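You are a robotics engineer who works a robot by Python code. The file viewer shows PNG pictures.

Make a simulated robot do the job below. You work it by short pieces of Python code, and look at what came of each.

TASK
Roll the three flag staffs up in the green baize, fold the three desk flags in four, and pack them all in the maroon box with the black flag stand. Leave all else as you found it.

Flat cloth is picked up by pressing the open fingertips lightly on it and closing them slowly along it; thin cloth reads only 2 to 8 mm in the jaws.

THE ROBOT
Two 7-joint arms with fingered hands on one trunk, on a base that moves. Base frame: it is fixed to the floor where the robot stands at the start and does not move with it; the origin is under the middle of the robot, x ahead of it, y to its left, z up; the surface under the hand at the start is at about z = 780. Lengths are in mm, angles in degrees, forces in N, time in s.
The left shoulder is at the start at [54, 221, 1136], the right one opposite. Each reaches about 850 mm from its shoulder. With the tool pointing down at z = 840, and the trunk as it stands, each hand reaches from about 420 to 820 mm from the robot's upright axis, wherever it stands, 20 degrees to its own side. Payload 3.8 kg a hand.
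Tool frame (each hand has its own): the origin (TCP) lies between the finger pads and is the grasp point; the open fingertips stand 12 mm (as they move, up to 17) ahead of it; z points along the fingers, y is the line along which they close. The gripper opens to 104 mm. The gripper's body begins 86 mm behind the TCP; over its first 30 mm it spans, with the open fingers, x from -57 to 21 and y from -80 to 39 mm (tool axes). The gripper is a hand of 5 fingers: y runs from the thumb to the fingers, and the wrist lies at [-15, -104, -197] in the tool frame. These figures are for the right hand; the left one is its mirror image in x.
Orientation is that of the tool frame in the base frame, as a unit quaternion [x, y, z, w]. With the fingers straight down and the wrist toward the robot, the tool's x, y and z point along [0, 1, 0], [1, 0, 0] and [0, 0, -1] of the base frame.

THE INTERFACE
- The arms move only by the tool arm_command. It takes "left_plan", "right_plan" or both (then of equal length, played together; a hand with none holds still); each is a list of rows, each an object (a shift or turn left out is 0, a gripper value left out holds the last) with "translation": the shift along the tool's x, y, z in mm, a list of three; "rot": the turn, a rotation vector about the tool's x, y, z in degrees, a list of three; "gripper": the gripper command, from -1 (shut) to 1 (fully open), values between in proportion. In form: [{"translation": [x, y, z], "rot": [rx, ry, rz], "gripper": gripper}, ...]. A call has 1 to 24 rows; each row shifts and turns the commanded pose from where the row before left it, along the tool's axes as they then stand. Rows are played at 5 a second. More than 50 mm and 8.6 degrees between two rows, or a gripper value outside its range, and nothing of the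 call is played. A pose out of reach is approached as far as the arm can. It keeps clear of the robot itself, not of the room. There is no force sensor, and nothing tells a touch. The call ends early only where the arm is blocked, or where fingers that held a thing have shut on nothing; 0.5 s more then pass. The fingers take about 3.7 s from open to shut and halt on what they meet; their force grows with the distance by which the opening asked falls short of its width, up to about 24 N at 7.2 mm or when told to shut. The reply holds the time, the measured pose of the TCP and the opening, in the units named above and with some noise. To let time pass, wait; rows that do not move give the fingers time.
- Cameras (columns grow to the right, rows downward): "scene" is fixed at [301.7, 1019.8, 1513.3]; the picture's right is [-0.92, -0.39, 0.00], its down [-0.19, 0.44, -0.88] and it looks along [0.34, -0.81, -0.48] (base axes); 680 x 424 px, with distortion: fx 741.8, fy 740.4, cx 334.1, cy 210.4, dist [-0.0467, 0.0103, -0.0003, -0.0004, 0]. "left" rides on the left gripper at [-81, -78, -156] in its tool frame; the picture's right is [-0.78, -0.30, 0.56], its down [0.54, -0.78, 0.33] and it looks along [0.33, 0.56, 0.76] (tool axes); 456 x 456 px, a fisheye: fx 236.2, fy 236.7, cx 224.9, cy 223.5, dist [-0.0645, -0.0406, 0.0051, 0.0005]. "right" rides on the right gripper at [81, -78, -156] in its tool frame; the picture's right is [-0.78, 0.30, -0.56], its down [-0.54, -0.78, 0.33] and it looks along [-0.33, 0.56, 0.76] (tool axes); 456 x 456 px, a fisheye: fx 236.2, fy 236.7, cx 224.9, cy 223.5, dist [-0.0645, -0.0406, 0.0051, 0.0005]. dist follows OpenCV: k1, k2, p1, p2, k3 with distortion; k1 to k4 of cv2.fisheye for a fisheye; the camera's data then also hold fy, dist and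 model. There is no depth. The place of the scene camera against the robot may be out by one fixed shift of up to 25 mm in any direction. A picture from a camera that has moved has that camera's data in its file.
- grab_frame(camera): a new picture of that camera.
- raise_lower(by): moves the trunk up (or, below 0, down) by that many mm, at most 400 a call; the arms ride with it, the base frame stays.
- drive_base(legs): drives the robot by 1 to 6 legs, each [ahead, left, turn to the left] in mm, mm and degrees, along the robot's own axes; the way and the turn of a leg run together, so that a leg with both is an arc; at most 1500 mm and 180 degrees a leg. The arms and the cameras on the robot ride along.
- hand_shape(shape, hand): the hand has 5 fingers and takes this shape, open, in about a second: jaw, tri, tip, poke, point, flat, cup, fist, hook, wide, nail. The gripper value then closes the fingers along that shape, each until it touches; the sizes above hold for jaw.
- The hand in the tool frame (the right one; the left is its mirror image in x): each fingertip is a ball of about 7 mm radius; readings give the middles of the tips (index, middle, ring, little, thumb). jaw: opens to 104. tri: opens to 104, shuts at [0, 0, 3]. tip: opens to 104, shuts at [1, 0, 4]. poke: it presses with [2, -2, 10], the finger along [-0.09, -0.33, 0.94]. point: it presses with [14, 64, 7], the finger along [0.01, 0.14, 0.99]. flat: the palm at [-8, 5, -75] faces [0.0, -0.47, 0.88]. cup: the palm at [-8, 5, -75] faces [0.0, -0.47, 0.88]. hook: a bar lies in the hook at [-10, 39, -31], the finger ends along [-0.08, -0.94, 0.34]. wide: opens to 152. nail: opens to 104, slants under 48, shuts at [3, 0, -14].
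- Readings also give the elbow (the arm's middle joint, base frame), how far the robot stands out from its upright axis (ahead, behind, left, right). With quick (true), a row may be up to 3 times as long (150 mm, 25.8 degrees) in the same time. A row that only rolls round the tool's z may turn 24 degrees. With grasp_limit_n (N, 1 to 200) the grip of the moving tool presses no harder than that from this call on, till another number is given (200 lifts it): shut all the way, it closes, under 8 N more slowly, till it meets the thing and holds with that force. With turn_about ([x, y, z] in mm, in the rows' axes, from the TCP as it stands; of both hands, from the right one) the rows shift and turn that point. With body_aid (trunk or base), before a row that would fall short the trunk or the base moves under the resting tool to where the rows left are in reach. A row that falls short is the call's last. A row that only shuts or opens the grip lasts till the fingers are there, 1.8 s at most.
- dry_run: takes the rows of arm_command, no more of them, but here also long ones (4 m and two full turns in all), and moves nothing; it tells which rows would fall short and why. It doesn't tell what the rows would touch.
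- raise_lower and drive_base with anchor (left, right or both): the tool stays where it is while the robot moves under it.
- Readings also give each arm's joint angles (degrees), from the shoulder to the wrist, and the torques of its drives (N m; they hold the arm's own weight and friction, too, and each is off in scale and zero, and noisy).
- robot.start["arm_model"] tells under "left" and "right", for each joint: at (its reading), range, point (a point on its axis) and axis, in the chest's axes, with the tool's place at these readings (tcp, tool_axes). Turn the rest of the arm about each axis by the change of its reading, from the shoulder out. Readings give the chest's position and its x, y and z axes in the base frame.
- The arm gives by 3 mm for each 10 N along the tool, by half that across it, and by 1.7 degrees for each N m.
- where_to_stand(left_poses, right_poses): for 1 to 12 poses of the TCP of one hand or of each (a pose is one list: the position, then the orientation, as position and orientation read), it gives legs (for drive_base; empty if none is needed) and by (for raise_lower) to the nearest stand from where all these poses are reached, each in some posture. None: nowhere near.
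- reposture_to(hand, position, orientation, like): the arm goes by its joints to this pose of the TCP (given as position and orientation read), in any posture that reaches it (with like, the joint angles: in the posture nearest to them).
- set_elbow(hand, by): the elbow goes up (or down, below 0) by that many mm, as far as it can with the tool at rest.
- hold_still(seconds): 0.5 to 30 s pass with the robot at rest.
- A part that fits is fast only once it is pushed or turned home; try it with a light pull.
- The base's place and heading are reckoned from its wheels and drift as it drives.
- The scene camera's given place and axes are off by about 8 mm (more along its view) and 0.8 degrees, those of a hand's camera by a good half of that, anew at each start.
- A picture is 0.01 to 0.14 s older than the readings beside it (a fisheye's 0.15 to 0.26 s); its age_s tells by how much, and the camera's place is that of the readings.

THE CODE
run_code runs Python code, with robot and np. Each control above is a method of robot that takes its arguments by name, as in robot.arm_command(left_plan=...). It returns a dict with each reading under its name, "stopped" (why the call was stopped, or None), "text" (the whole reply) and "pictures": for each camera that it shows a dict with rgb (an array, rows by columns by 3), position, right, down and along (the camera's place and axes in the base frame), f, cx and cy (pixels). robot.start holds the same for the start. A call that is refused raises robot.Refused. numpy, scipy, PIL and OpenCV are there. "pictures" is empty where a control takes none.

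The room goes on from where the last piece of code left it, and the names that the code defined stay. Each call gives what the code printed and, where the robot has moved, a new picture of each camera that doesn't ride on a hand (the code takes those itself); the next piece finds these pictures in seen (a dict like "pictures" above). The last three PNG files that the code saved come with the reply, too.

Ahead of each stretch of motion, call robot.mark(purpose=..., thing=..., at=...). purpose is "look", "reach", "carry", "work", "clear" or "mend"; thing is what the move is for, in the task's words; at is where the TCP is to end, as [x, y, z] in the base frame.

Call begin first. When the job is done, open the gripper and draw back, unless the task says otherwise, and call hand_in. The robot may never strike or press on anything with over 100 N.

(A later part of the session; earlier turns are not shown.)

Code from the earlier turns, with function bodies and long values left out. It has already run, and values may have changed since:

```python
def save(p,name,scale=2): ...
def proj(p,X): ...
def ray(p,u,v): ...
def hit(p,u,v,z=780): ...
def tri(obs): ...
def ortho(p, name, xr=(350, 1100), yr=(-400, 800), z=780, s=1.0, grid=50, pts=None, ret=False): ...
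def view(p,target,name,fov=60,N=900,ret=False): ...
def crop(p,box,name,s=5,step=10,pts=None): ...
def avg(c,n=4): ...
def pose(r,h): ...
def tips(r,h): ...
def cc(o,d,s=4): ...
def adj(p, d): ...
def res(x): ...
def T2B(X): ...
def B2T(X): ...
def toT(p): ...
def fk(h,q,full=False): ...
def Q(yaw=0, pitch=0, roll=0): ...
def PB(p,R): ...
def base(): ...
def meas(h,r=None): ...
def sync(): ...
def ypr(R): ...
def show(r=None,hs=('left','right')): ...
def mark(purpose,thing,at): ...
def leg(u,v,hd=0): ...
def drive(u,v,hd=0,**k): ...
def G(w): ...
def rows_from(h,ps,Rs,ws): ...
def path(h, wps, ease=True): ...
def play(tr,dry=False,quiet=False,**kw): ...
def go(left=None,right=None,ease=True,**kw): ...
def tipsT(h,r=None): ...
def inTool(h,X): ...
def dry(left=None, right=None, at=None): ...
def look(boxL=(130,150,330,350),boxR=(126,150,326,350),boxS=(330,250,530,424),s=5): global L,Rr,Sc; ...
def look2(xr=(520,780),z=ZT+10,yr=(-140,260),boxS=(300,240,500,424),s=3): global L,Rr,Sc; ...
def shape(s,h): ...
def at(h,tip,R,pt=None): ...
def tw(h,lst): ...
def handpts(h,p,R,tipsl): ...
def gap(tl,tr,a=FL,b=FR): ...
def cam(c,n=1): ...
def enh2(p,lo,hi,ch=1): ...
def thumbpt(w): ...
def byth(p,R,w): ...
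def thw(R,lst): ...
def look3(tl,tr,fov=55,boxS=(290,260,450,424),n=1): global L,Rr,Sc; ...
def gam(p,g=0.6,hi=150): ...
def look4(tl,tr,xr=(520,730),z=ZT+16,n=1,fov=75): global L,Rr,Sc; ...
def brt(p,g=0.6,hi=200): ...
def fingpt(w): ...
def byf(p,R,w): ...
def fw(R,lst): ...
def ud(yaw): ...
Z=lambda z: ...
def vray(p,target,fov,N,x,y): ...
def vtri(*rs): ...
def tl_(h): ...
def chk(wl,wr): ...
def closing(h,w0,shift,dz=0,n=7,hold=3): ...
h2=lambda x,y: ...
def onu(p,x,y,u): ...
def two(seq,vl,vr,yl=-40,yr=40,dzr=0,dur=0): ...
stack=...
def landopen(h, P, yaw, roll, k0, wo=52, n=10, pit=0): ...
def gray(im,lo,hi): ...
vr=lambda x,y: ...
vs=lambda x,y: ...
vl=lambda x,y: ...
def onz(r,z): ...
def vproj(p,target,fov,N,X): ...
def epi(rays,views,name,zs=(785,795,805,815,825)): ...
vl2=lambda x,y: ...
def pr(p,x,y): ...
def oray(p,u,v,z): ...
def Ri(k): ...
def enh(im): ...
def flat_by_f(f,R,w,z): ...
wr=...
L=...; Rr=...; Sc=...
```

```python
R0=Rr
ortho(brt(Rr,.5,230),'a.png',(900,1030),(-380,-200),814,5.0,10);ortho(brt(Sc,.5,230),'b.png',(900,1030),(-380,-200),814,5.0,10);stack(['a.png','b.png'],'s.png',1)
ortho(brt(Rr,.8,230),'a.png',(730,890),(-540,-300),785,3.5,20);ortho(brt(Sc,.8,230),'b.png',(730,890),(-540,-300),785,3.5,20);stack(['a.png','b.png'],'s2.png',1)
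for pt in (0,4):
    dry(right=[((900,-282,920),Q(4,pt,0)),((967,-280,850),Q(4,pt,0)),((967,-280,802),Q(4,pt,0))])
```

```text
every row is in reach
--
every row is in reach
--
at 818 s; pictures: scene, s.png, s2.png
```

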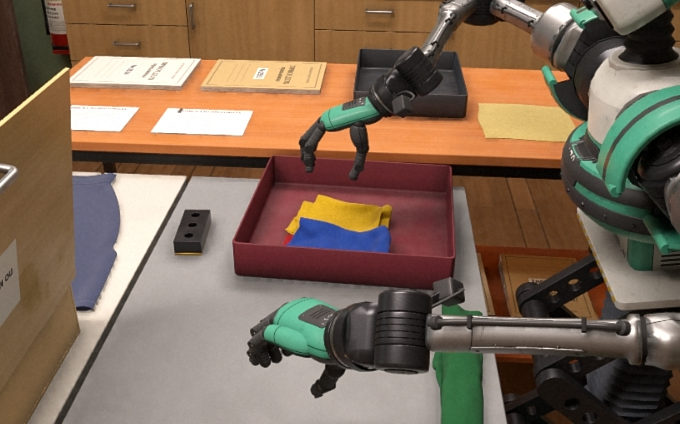

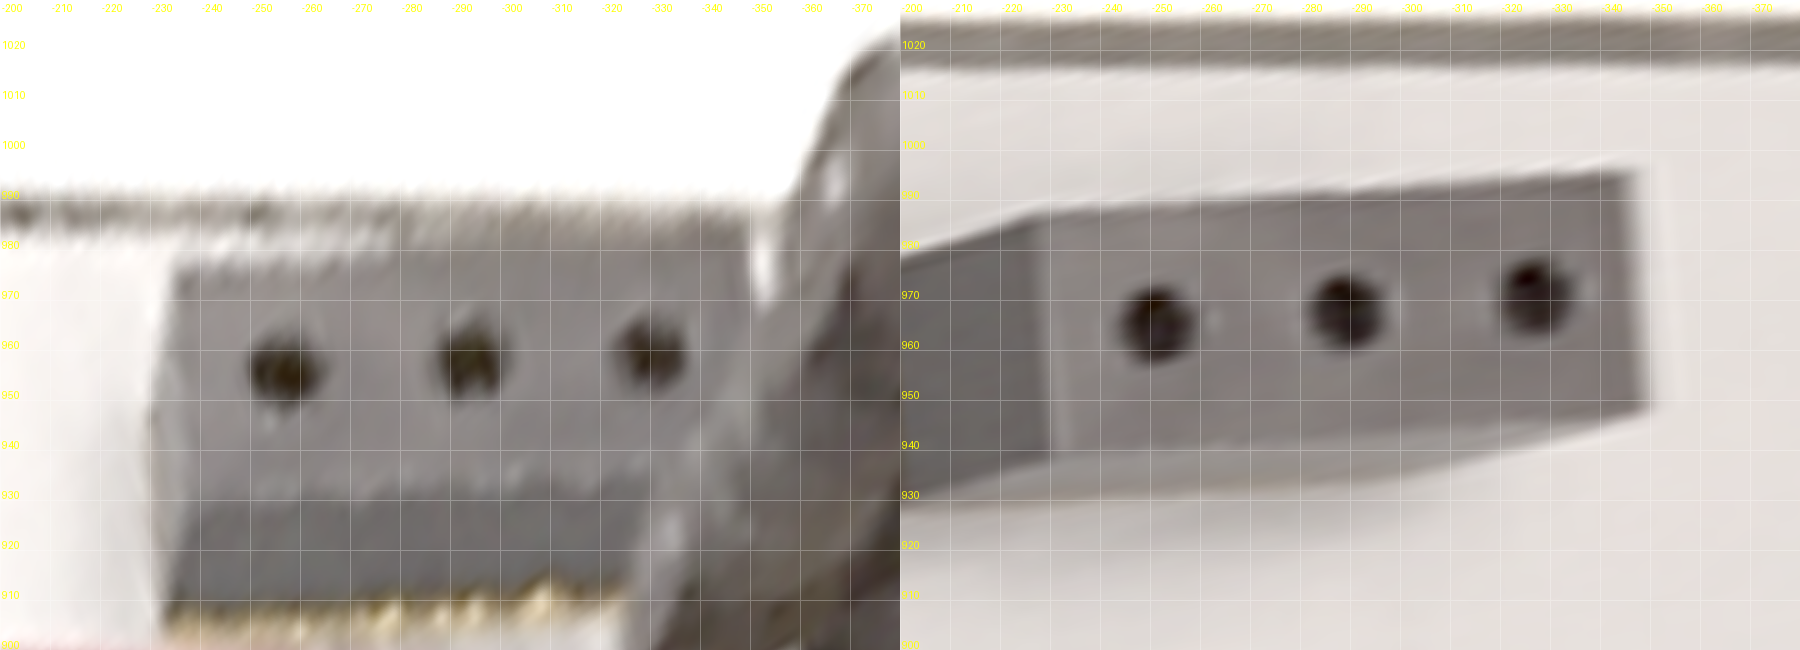

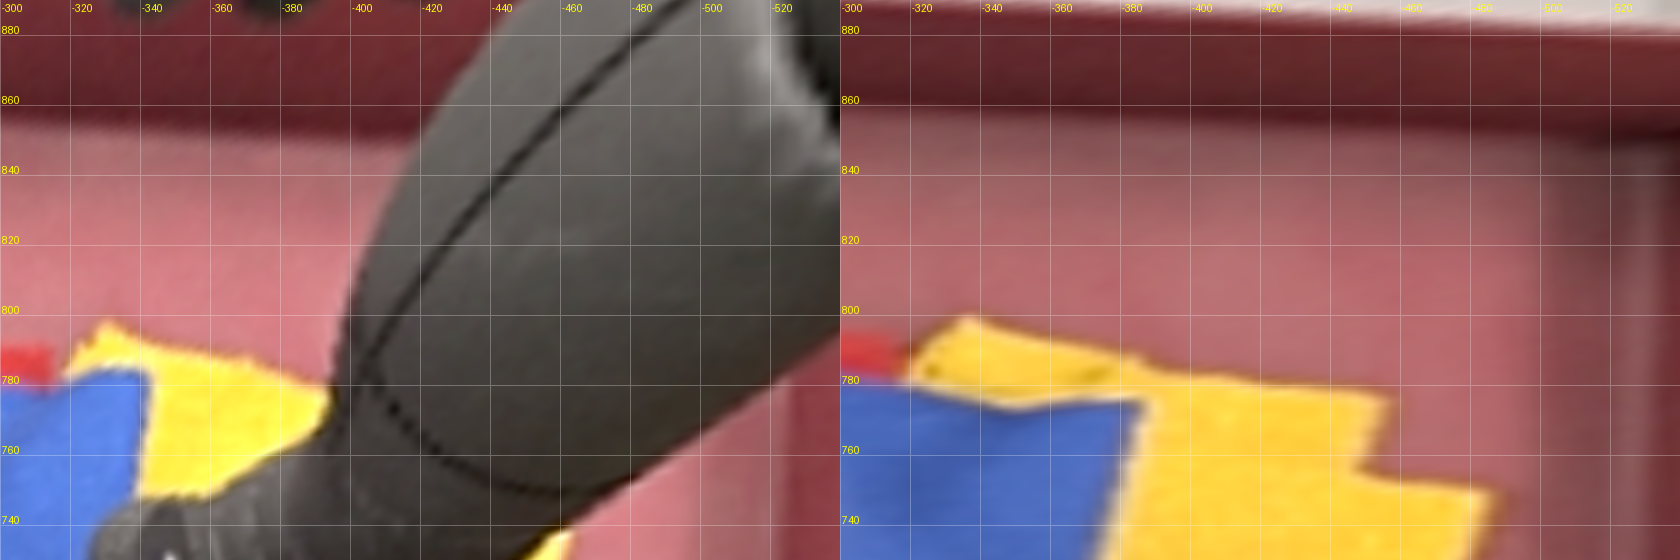

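```python
wr=[(6,(850,-272,950),Q(2,10,0),68),(12,(955,-280,880),Q(4,10,0),72)]
if chk(None,wr):
    mark('reach','black flag stand',(963,-280,800))
    r=go(right=wr)
    Sc=cam('scene',4); Rr=cam('right',4)
    ortho(brt(Rr,.5,230),'a.png',(900,1030),(-380,-200),814,5.0,10);view(brt(Sc,.6,200),(940,-290,840),'b.png',fov=11,N=650);stack(['a.png','b.png'],'s.png',1)
    ortho(brt(Rr,.8,230),'ro.png',(700,1030),(-560,-180),785,2.5,20)
```

```text
min gap 390.0 reach True
t 821.9 stopped None base [ 2.020e+02 -1.235e+02 -1.000e-01] chest [ 218. -124. 1145.] bow 8.1
right [ 955.1 -279.3  879.2] [ 4.2  9.8 -0. ] err [ 0.1  0.7 -0.8] w 72.2 q [99, 26, -108, 58, 66, -37, 48] elb [ 533. -446. 1134.]
   tips [[5.4, 42.7, 3.6], [-11.2, 43.4, 4.1], [-28.6, 42.9, 0.2], [-42.9, 44.0, -13.2], [0.1, -44.1, 3.4]] tq [18.92, 0.79, 6.87, -2.67, -0.26, 0.68, -0.13]
at 822 s; pictures: scene, s.png, ro.png
```

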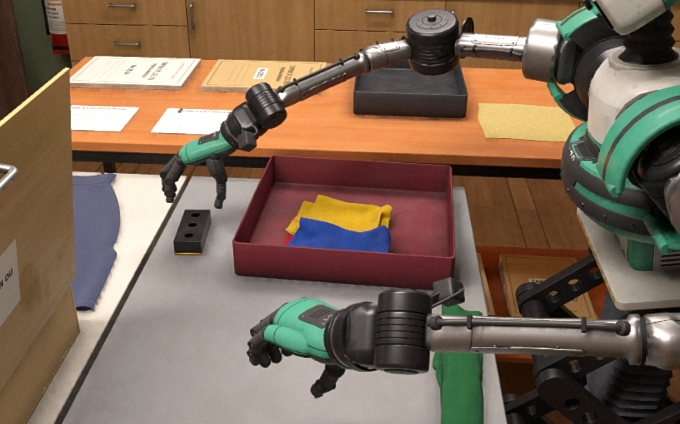

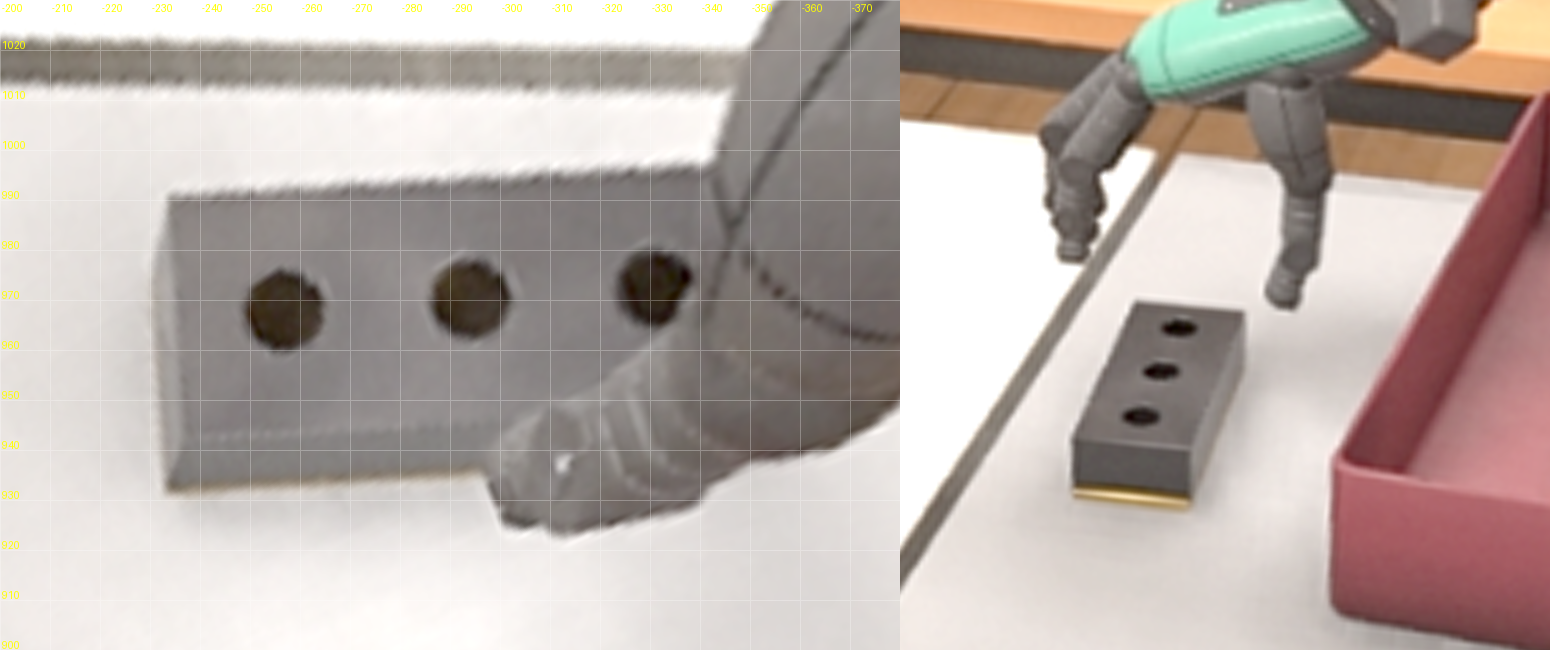

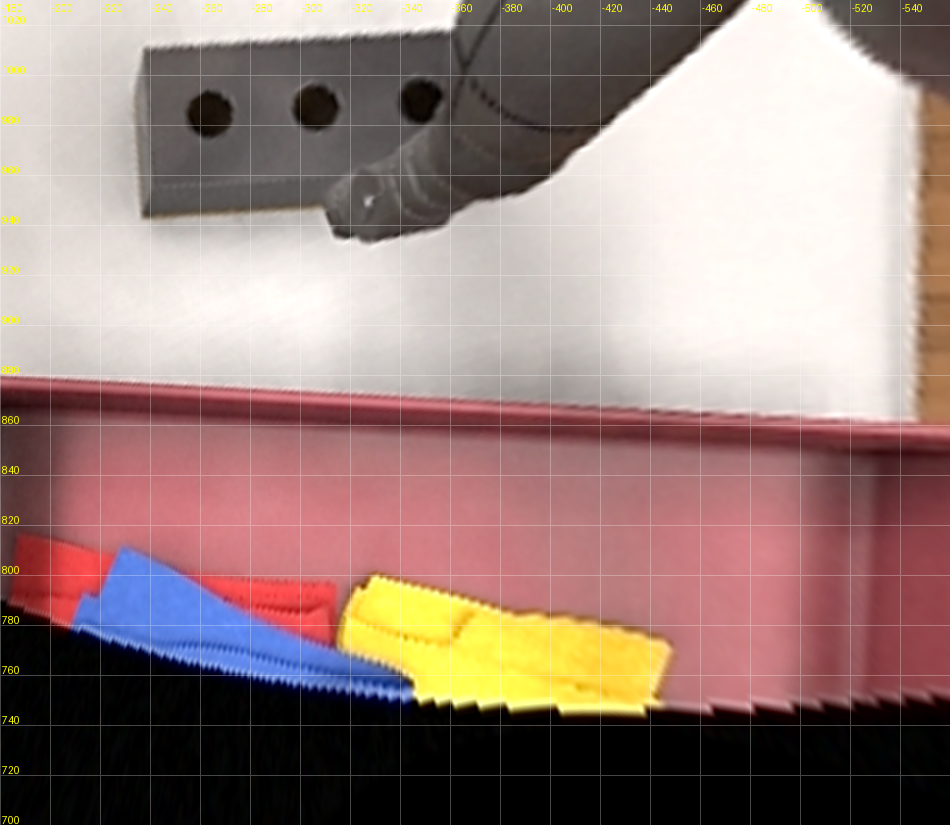

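```python
wr=[(3,(970,-289,842),Q(3.8,13,0),68),(7,(970,-291,802.5),Q(3.8,13,0),66)]
if chk(None,wr):
    r=go(right=wr)
    Sc=cam('scene',4); Rr=cam('right',4)
    view(brt(Rr,.6,200),(970,-291,805),'a.png',fov=50,N=800);view(brt(Sc,.6,200),(950,-290,825),'b.png',fov=9,N=800);stack(['a.png','b.png'],'s.png',1)
```

```text
min gap 408.0 reach True
t 823.8 stopped None base [ 2.019e+02 -1.235e+02 -1.000e-01] chest [ 217. -124. 1144.] bow 8.1
right [ 969.6 -289.1  807.5] [ 3.5 12.8  0.1] err [-0.4  1.9  5. ] w 66.0 q [91, 21, -110, 47, 61, -27, 51] elb [ 536. -422. 1090.]
   tips [[4.9, 40.2, 3.8], [-11.2, 40.4, 3.6], [-28.0, 40.6, 1.2], [-42.5, 41.7, -12.5], [-0.1, -41.9, 3.0]] tq [12.97, 0.92, 2.81, -1.62, -0.18, 0.02, -0.13]
at 824 s; pictures: scene, s.png
```

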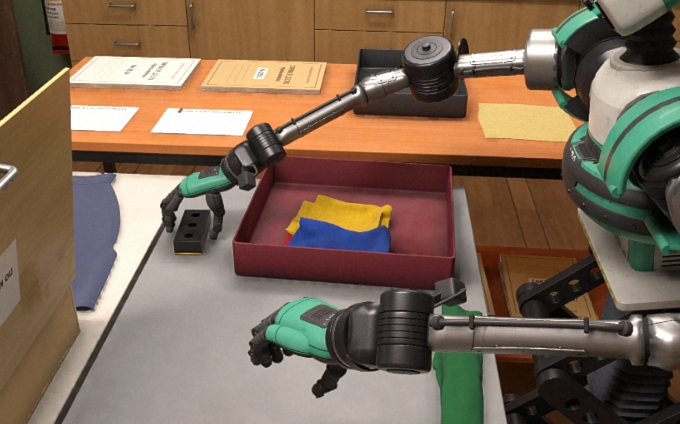

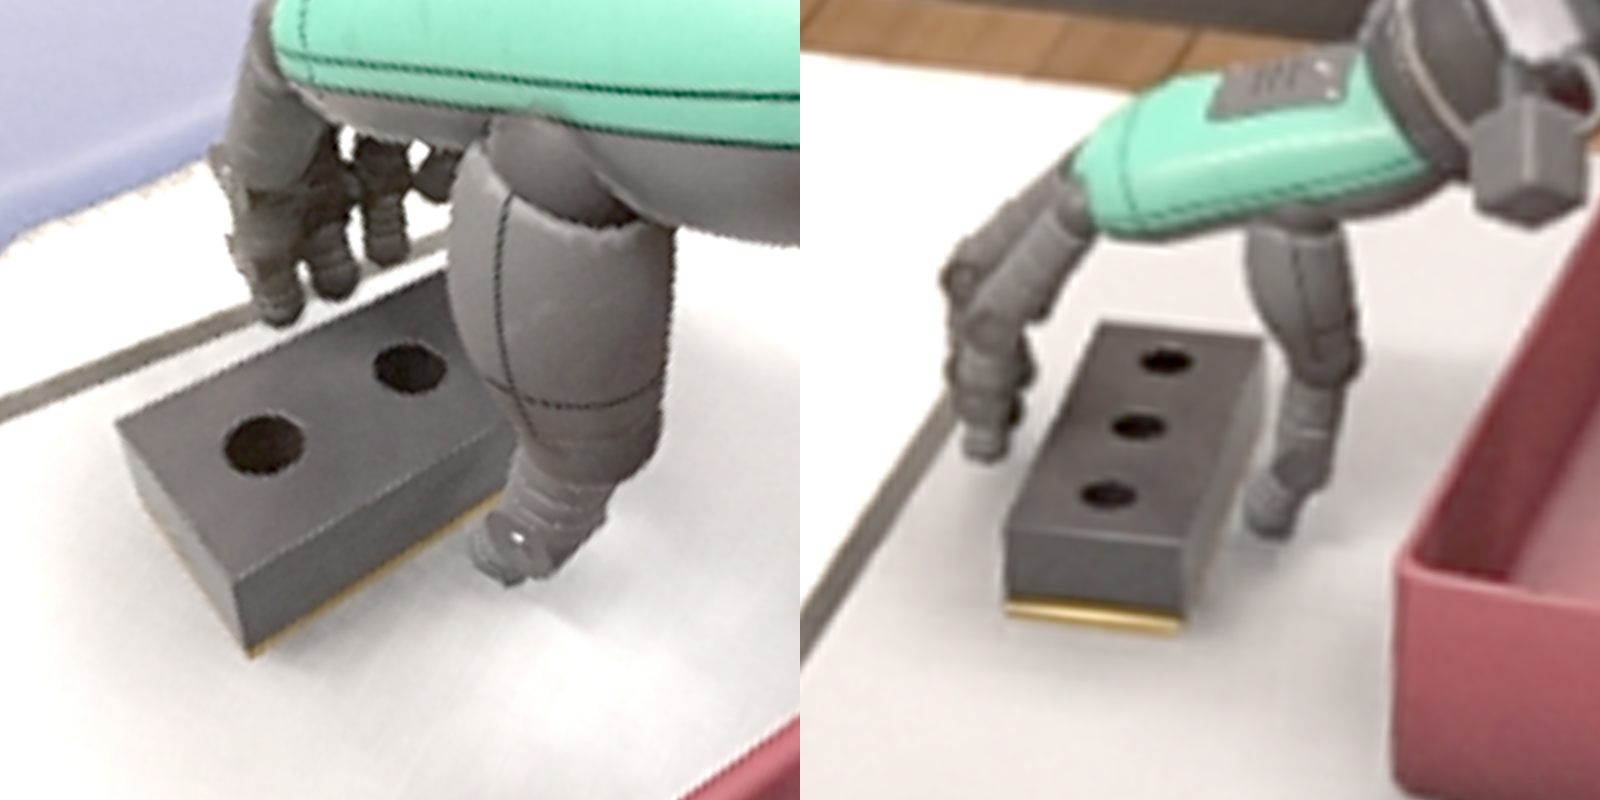

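```python
wr=[(2,(971,-291,805),Q(3.8,9,0),62),(5,(971,-291,802.5),Q(3.8,8,0),50),(8,(971,-291,802.5),Q(3.8,8,0),30)]
r=go(right=wr,grasp_limit_n=16)
Sc=cam('scene',4); Rr=cam('right',4)
view(brt(Rr,.6,200),(970,-291,805),'a.png',fov=50,N=800);view(brt(Sc,.6,200),(950,-290,825),'b.png',fov=9,N=800);stack(['a.png','b.png'],'s.png',1)
```

```text
t 825.9 stopped None base [ 2.019e+02 -1.235e+02 -1.000e-01] chest [ 218. -124. 1144.] bow 8.2
right [ 970.3 -290.1  803.2] [ 3.9  7.9 -0.1] err [-0.7  0.9  0.7] w 45.8 q [90, 17, -106, 39, 74, -30, 35] elb [ 540. -402. 1085.]
   tips [[4.4, 31.3, 3.9], [-11.3, 29.2, 2.5], [-28.3, 29.1, -0.5], [-43.1, 30.1, -11.6], [1.7, -29.9, 2.8]] tq [18.16, 0.96, 4.36, -2.25, -0.14, 0.65, -0.04]
at 826 s; pictures: scene, s.png
```

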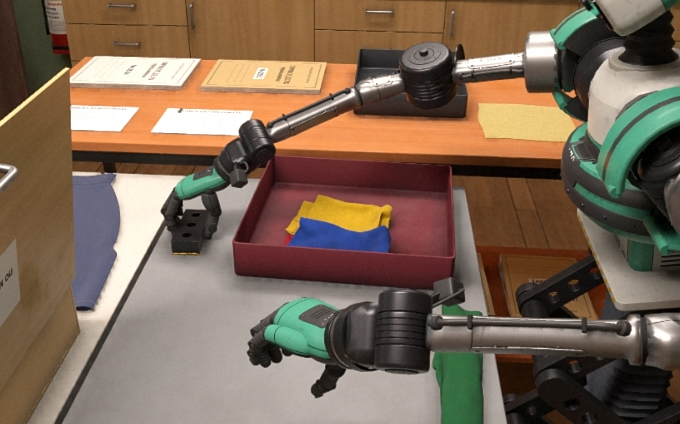

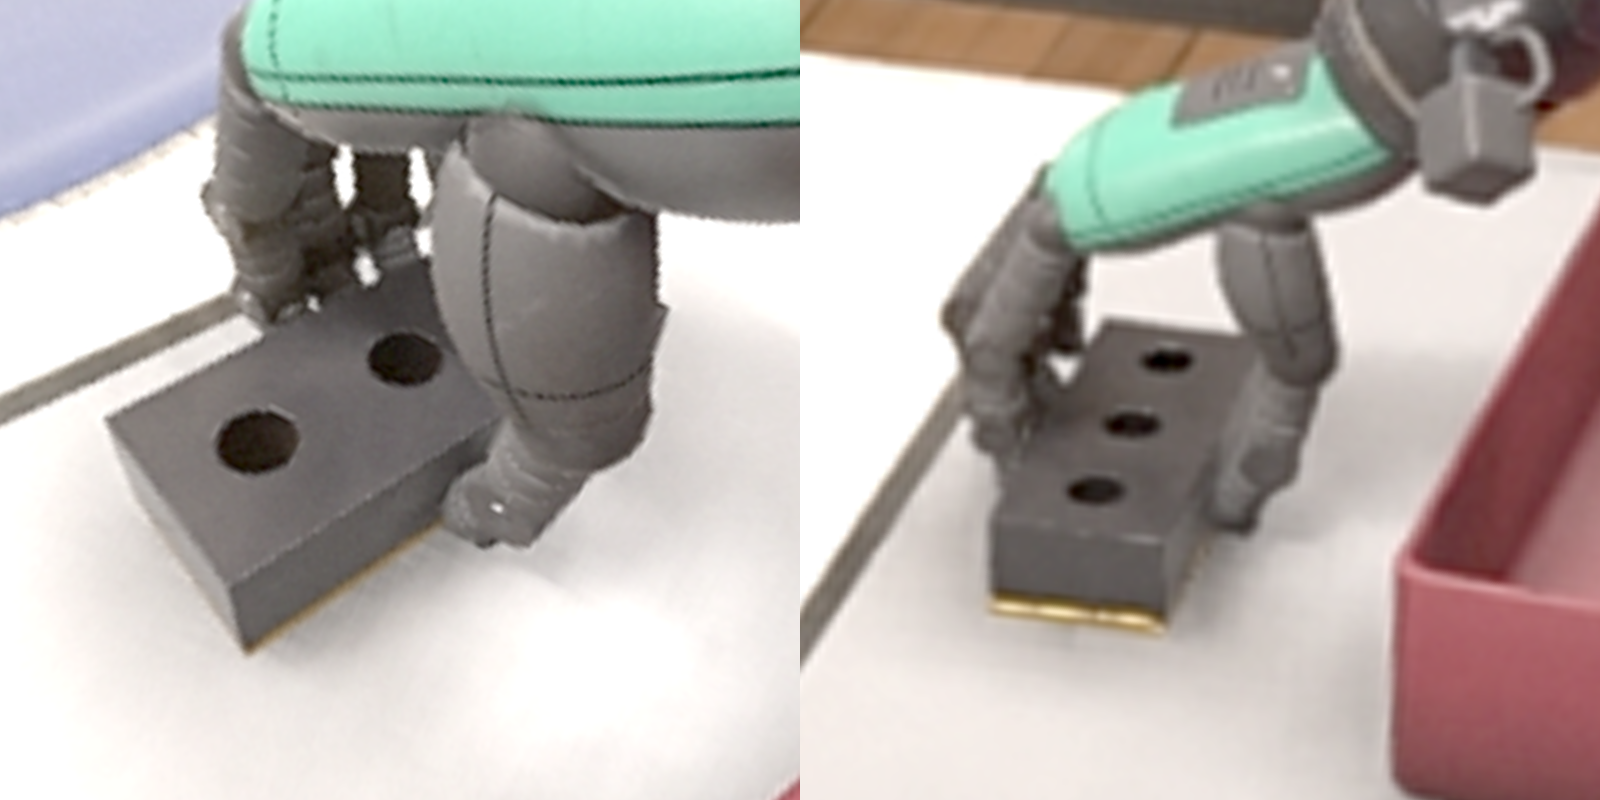

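```python
mark('carry','black flag stand',(800,-453,806))
wr=[(3,(969,-291,825),Q(3.8,8,0),None),(8,(955,-300,900),Q(3,9,0),None)]
if chk(None,wr):
    r=go(right=wr)
    Sc=cam('scene',4); Rr=cam('right',4)
    view(brt(Rr,.6,200),(955,-300,902),'a.png',fov=50,N=800);view(brt(Sc,.6,200),(945,-300,915),'b.png',fov=9,N=800);stack(['a.png','b.png'],'s.png',1)
    ortho(brt(Rr,.5,230),'c.png',(890,1020),(-390,-210),910,5.0,10)
```

```text
min gap 416.0 reach True
t 827.9 stopped None base [ 2.020e+02 -1.234e+02 -1.000e-01] chest [ 219. -125. 1143.] bow 8.3
right [ 955.6 -298.8  899.3] [ 3.1  8.6 -0. ] err [ 0.6  1.2 -0.7] w 44.7 q [103, 27, -110, 59, 72, -38, 44] elb [ 530. -455. 1148.]
   tips [[5.4, 30.8, 3.5], [-11.3, 29.2, 2.5], [-28.3, 29.1, -0.5], [-43.1, 30.1, -11.6], [1.7, -29.9, 2.8]] tq [20.15, -0.08, 8.04, -3.34, -0.39, 0.87, -0.1]
at 828 s; pictures: scene, s.png, c.png
```

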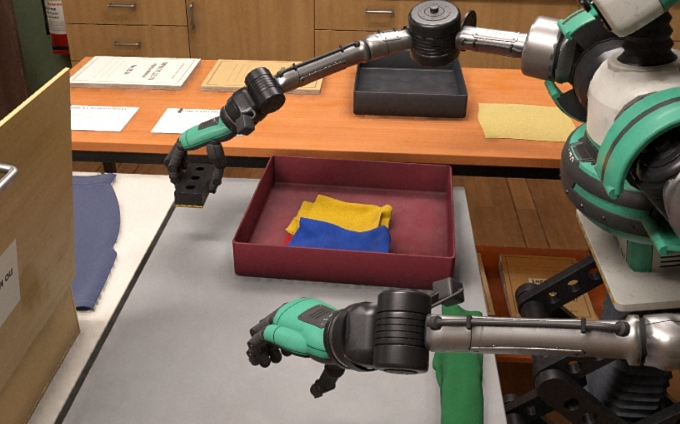

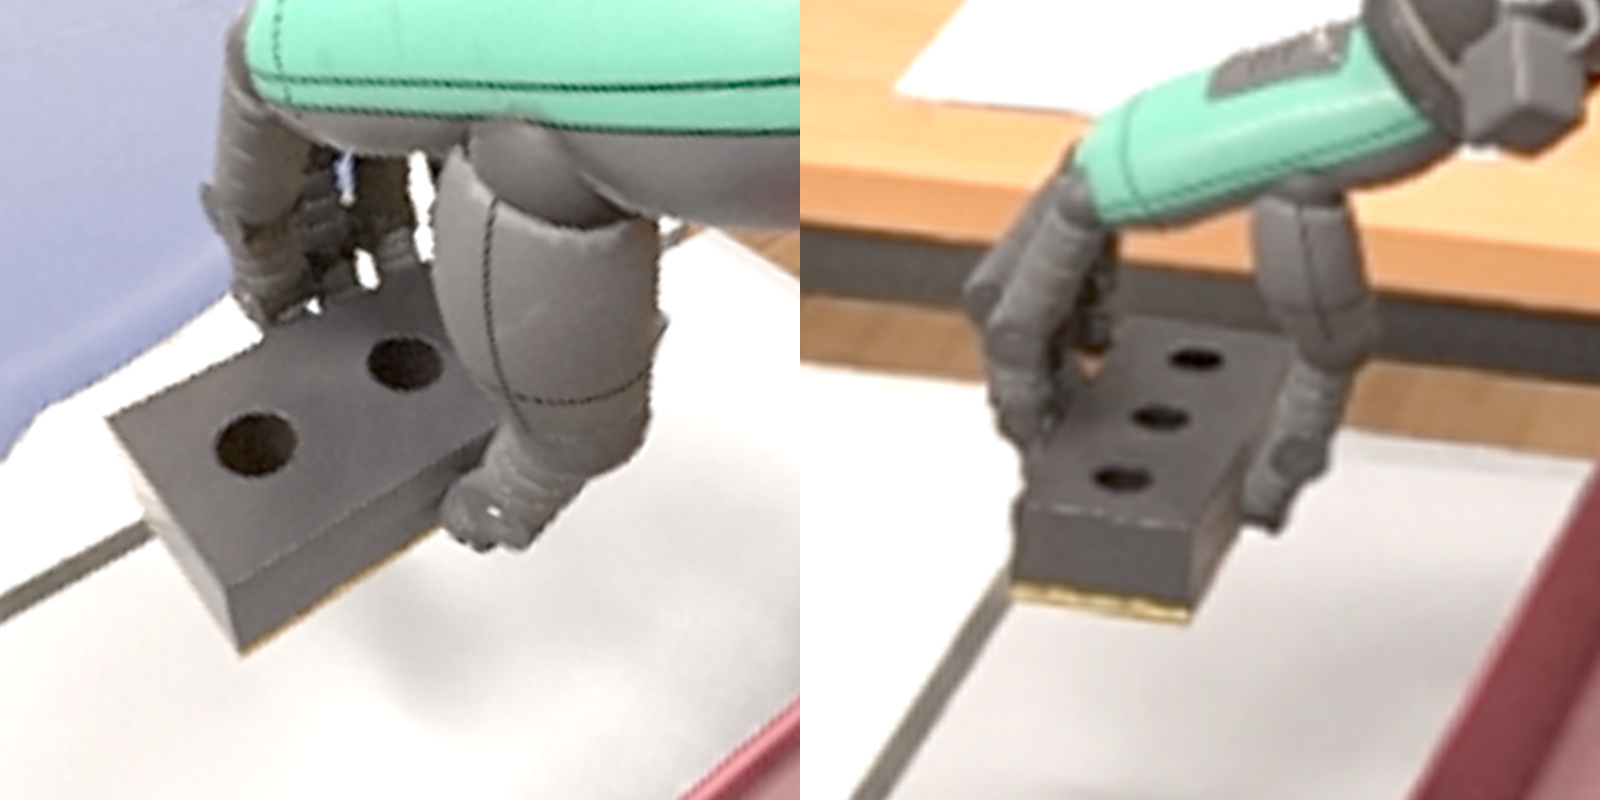

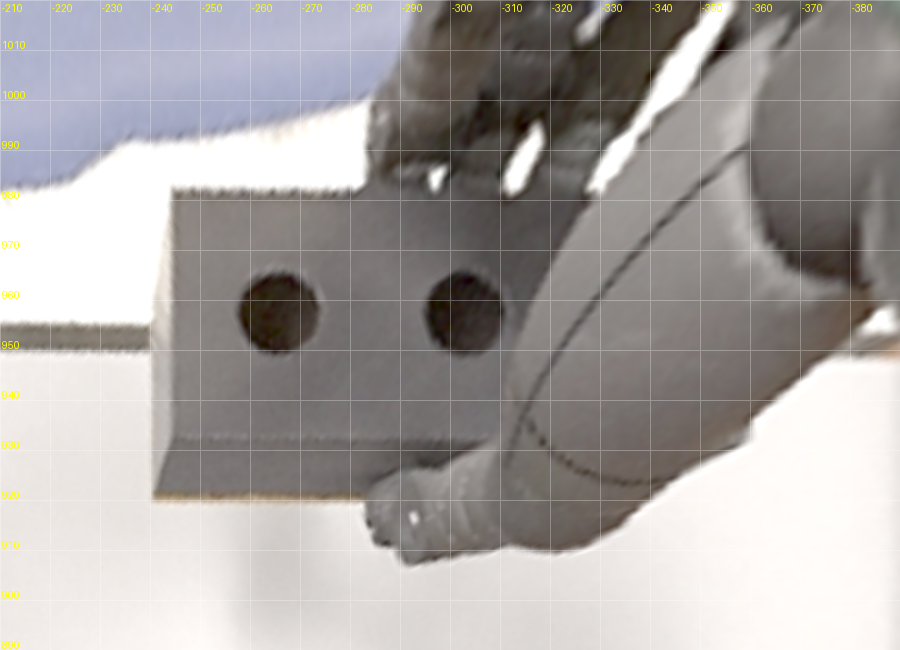

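```python
wr=[(5,(860,-390,912),Q(0,10,0),None),(10,(799,-450,895),Q(-2,12,0),None),(13,(799,-451,850),Q(-2,12,0),None)]
if chk(None,wr):
    r=go(right=wr)
    Sc=cam('scene',4); Rr=cam('right',4)
    view(brt(Rr,.6,200),(800,-451,820),'a.png',fov=60,N=800);view(brt(Sc,.6,200),(800,-451,840),'b.png',fov=9,N=800);stack(['a.png','b.png'],'s.png',1)
    ortho(brt(Rr,.7,230),'a.png',(720,890),(-540,-360),785,4.5,10);ortho(brt(Rr,.7,230),'b.png',(720,890),(-540,-360),852,4.5,10);stack(['a.png','b.png'],'s2.png',1)
```

```text
min gap 437.0 reach True
t 831.0 stopped None base [ 2.020e+02 -1.235e+02 -1.000e-01] chest [ 219. -125. 1143.] bow 8.3
right [ 799.8 -450.   849.6] [-1.9 11.8  0. ] err [ 0.8  1.  -0.4] w 44.7 q [107, 69, -118, 104, 39, -37, 68] elb [ 387. -609. 1141.]
   tips [[5.4, 30.8, 3.5], [-11.3, 29.2, 2.5], [-28.3, 29.1, -0.5], [-43.1, 30.1, -11.6], [0.0, -30.2, 2.8]] tq [13.43, -0.26, 9.9, -0.85, -0.67, 0.5, -0.05]
at 831 s; pictures: scene, s.png, s2.png
```

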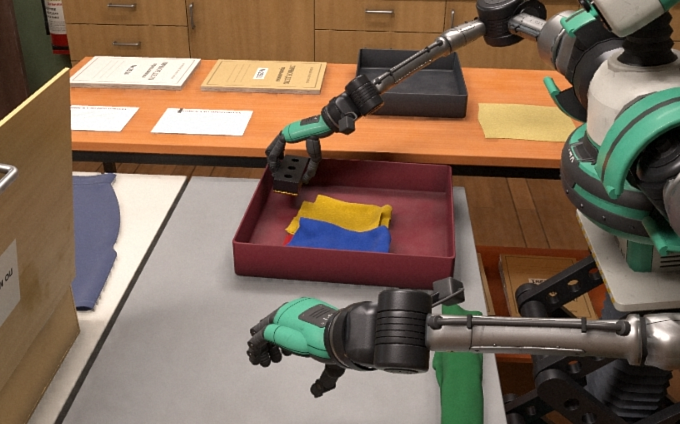

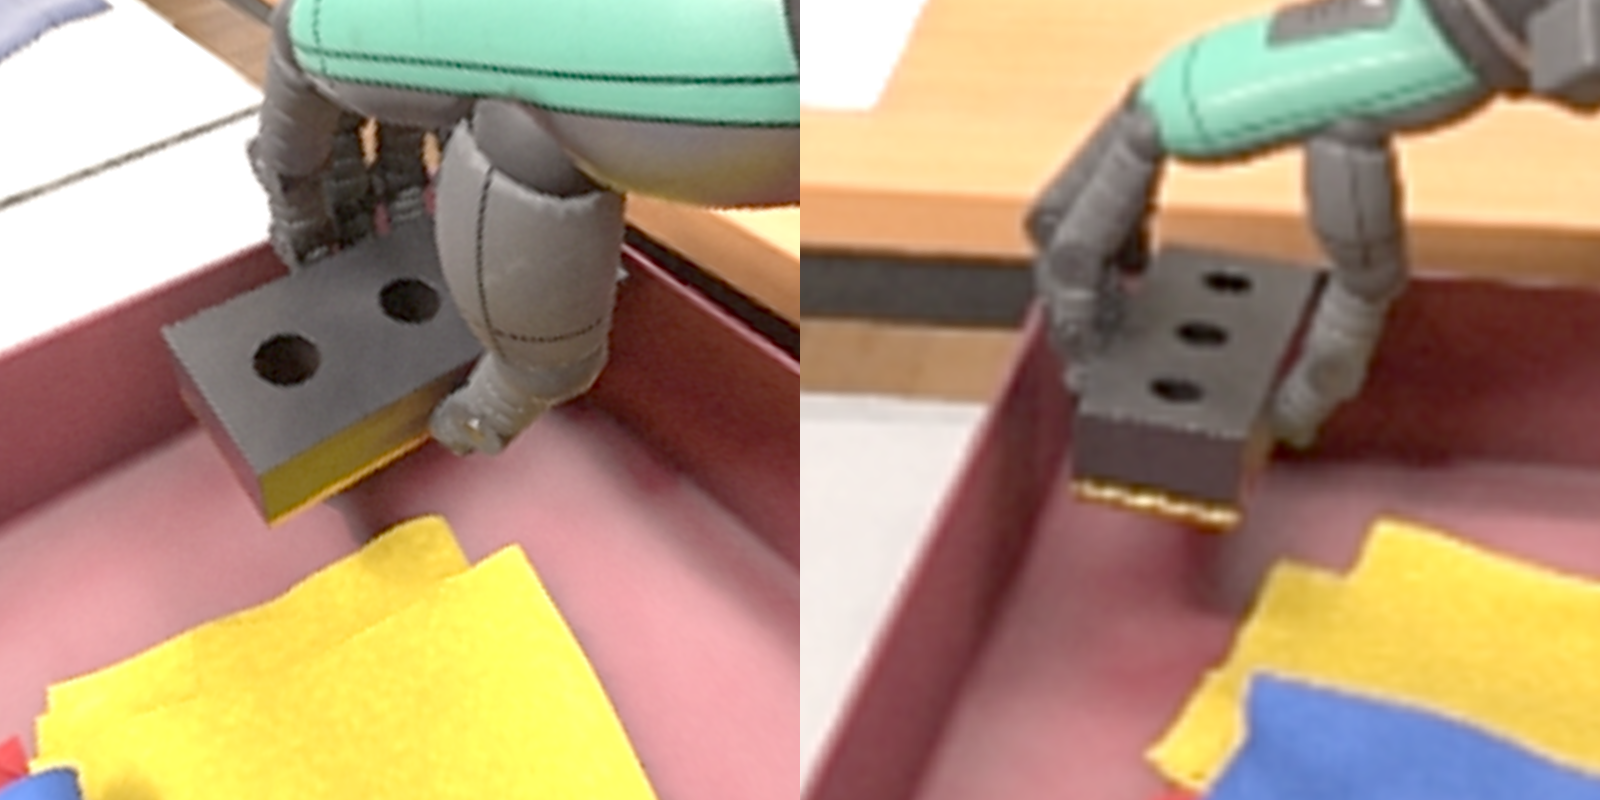

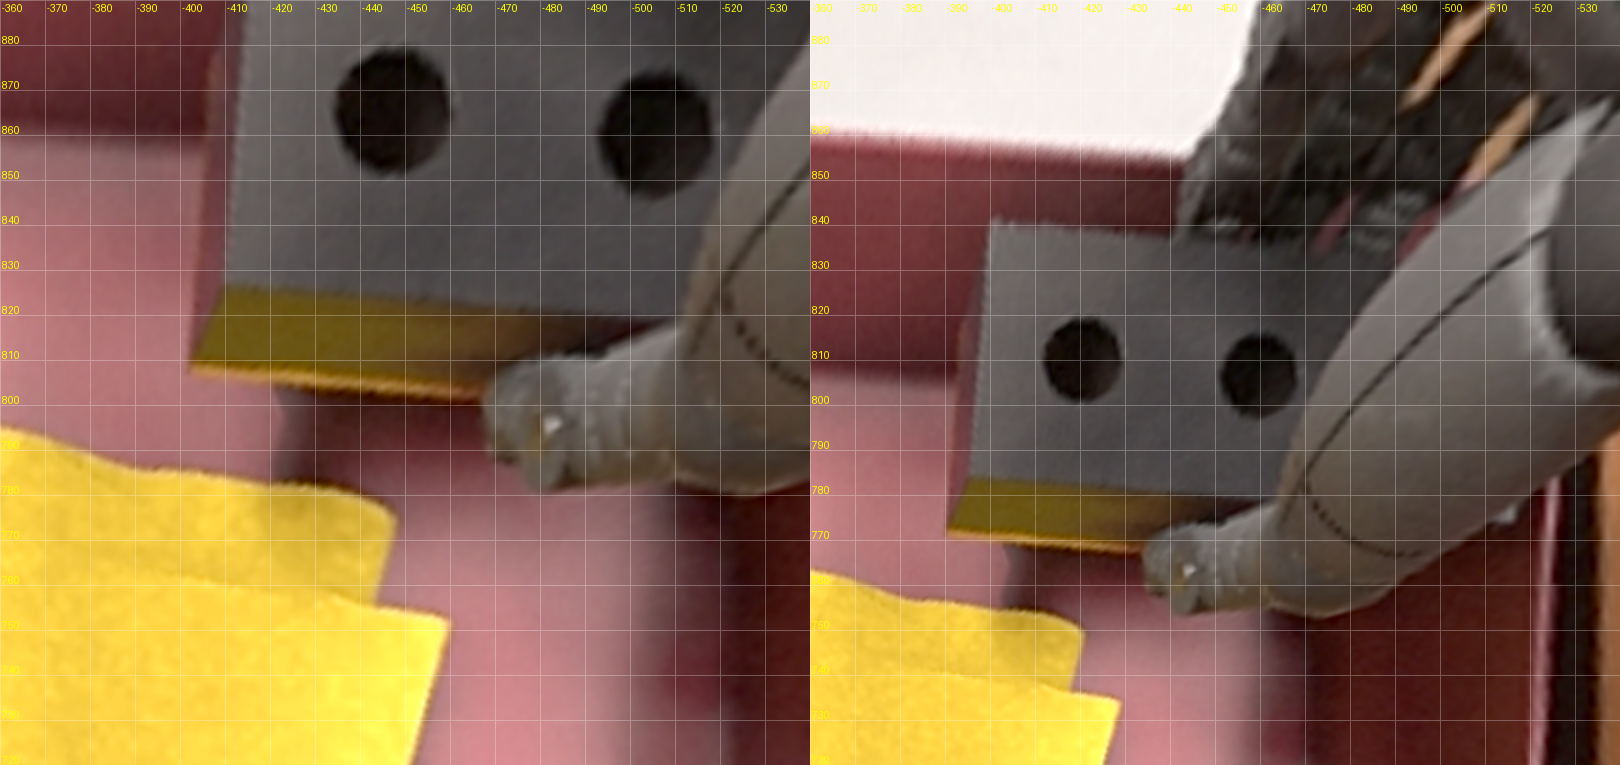

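```python
wr=[(3,(799,-452,818),Q(-2,12,0),None),(6,(799,-452,805.5),Q(-2,12,0),None)]
r=go(right=wr)
Sc=cam('scene',4); Rr=cam('right',4)
view(brt(Rr,.6,200),(800,-451,800),'a.png',fov=60,N=800);view(brt(Sc,.6,200),(800,-451,830),'b.png',fov=9,N=800);stack(['a.png','b.png'],'s.png',1)
```

```text
t 832.4 stopped None base [ 2.019e+02 -1.235e+02 -2.000e-01] chest [ 218. -125. 1143.] bow 8.3
right [ 799.6 -451.   806.8] [-2.  12.2  0. ] err [0.6 1.  1.3] w 44.7 q [99, 67, -117, 100, 30, -34, 76] elb [ 397. -603. 1125.]
   tips [[5.4, 30.8, 3.5], [-11.3, 29.2, 2.5], [-28.3, 29.1, -0.5], [-43.1, 30.1, -11.6], [0.0, -30.2, 2.8]] tq [11.41, 0.23, 8.09, -1.26, -0.46, 0.31, -0.1]
at 832 s; pictures: scene, s.png
```

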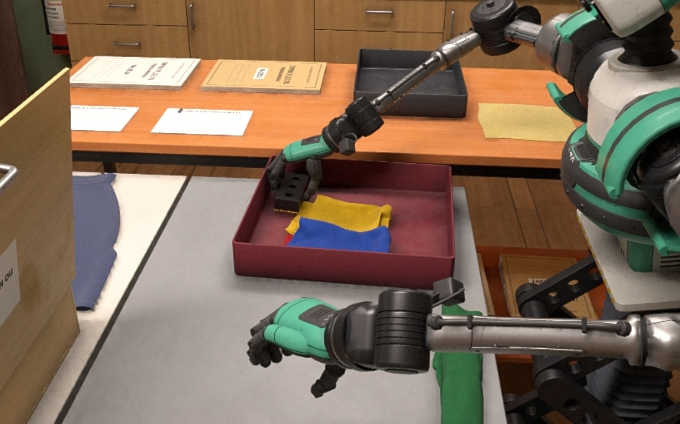

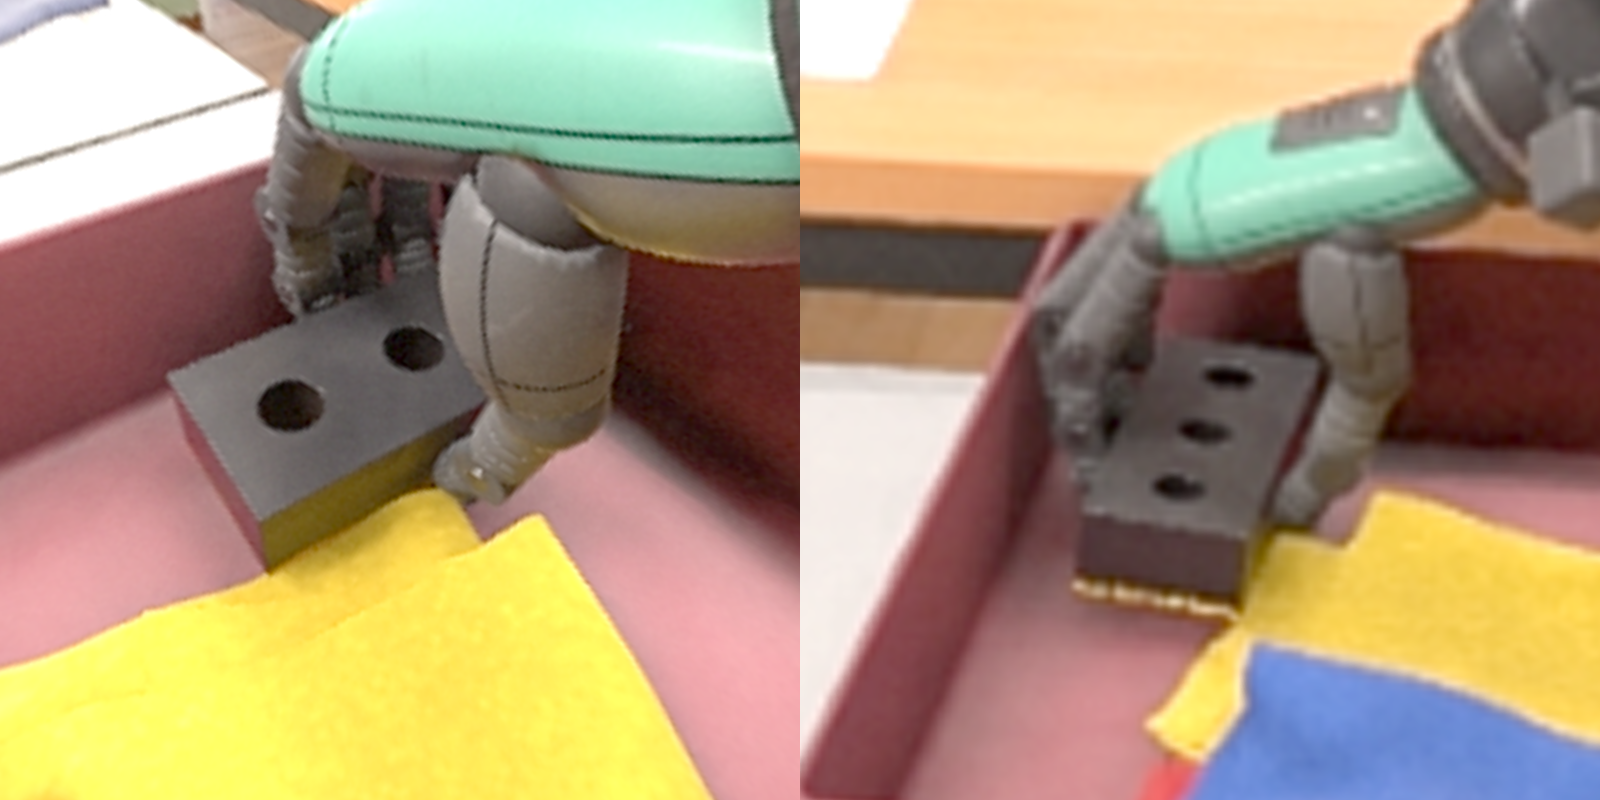

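```python
mark('clear','black flag stand',(770,-420,930))
wr=[(4,(796,-452,807),Q(-2,13,0),58),(5,(796,-452,810),Q(-2,13,0),58),(9,(795,-450,865),Q(-2,12,0),58),(13,(760,-400,935),Q(-1,8,0),58)]
if chk(None,wr):
    r=go(right=wr)
    Sc=cam('scene',4); Rr=cam('right',4)
    view(brt(Rr,.6,200),(780,-400,800),'a.png',fov=70,N=800);view(brt(Sc,.6,200),(700,-351,820),'b.png',fov=17,N=800);stack(['a.png','b.png'],'s.png',1)
for at in [(130,-123),(130,-40),(130,20),(110,-40)]:
    print(at)
    dry(right=[((600,-150,950),Q(0,5,0)),((497,72,880),Q(0,0,0)),((497,72,796),Q(0,-2.5,3)),((497,72,950),Q(0,0,0)),((620,-335,950),Q(-2,10,0)),((630,-335,870),Q(-2,15,0)),((560,-335,804),Q(-2,-3,0)),((560,-335,930),Q(-2,-3,0))],at=at)
```

```text
min gap 516.0 reach True
t 835.5 stopped None base [ 2.020e+02 -1.235e+02 -1.000e-01] chest [ 218. -124. 1145.] bow 8.1
right [ 760.4 -398.9  934.5] [-0.8  8.3 -0.3] err [ 0.4  1.1 -0.5] w 59.5 q [114, 72, -112, 116, 53, -53, 60] elb [ 374. -614. 1161.]
   tips [[6.2, 36.6, 4.4], [-10.5, 35.9, 4.4], [-28.5, 36.9, 0.4], [-43.7, 38.8, -11.7], [0.2, -36.9, 4.0]] tq [10.64, -1.88, 8.79, -1.51, -0.51, 0.55, -0.12]
(130, -123)
every row is in reach
--
(130, -40)
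every row is in reach
--
(130, 20)
every row is in reach
--
(110, -40)
every row is in reach
--
at 836 s; pictures: scene, s.png
```

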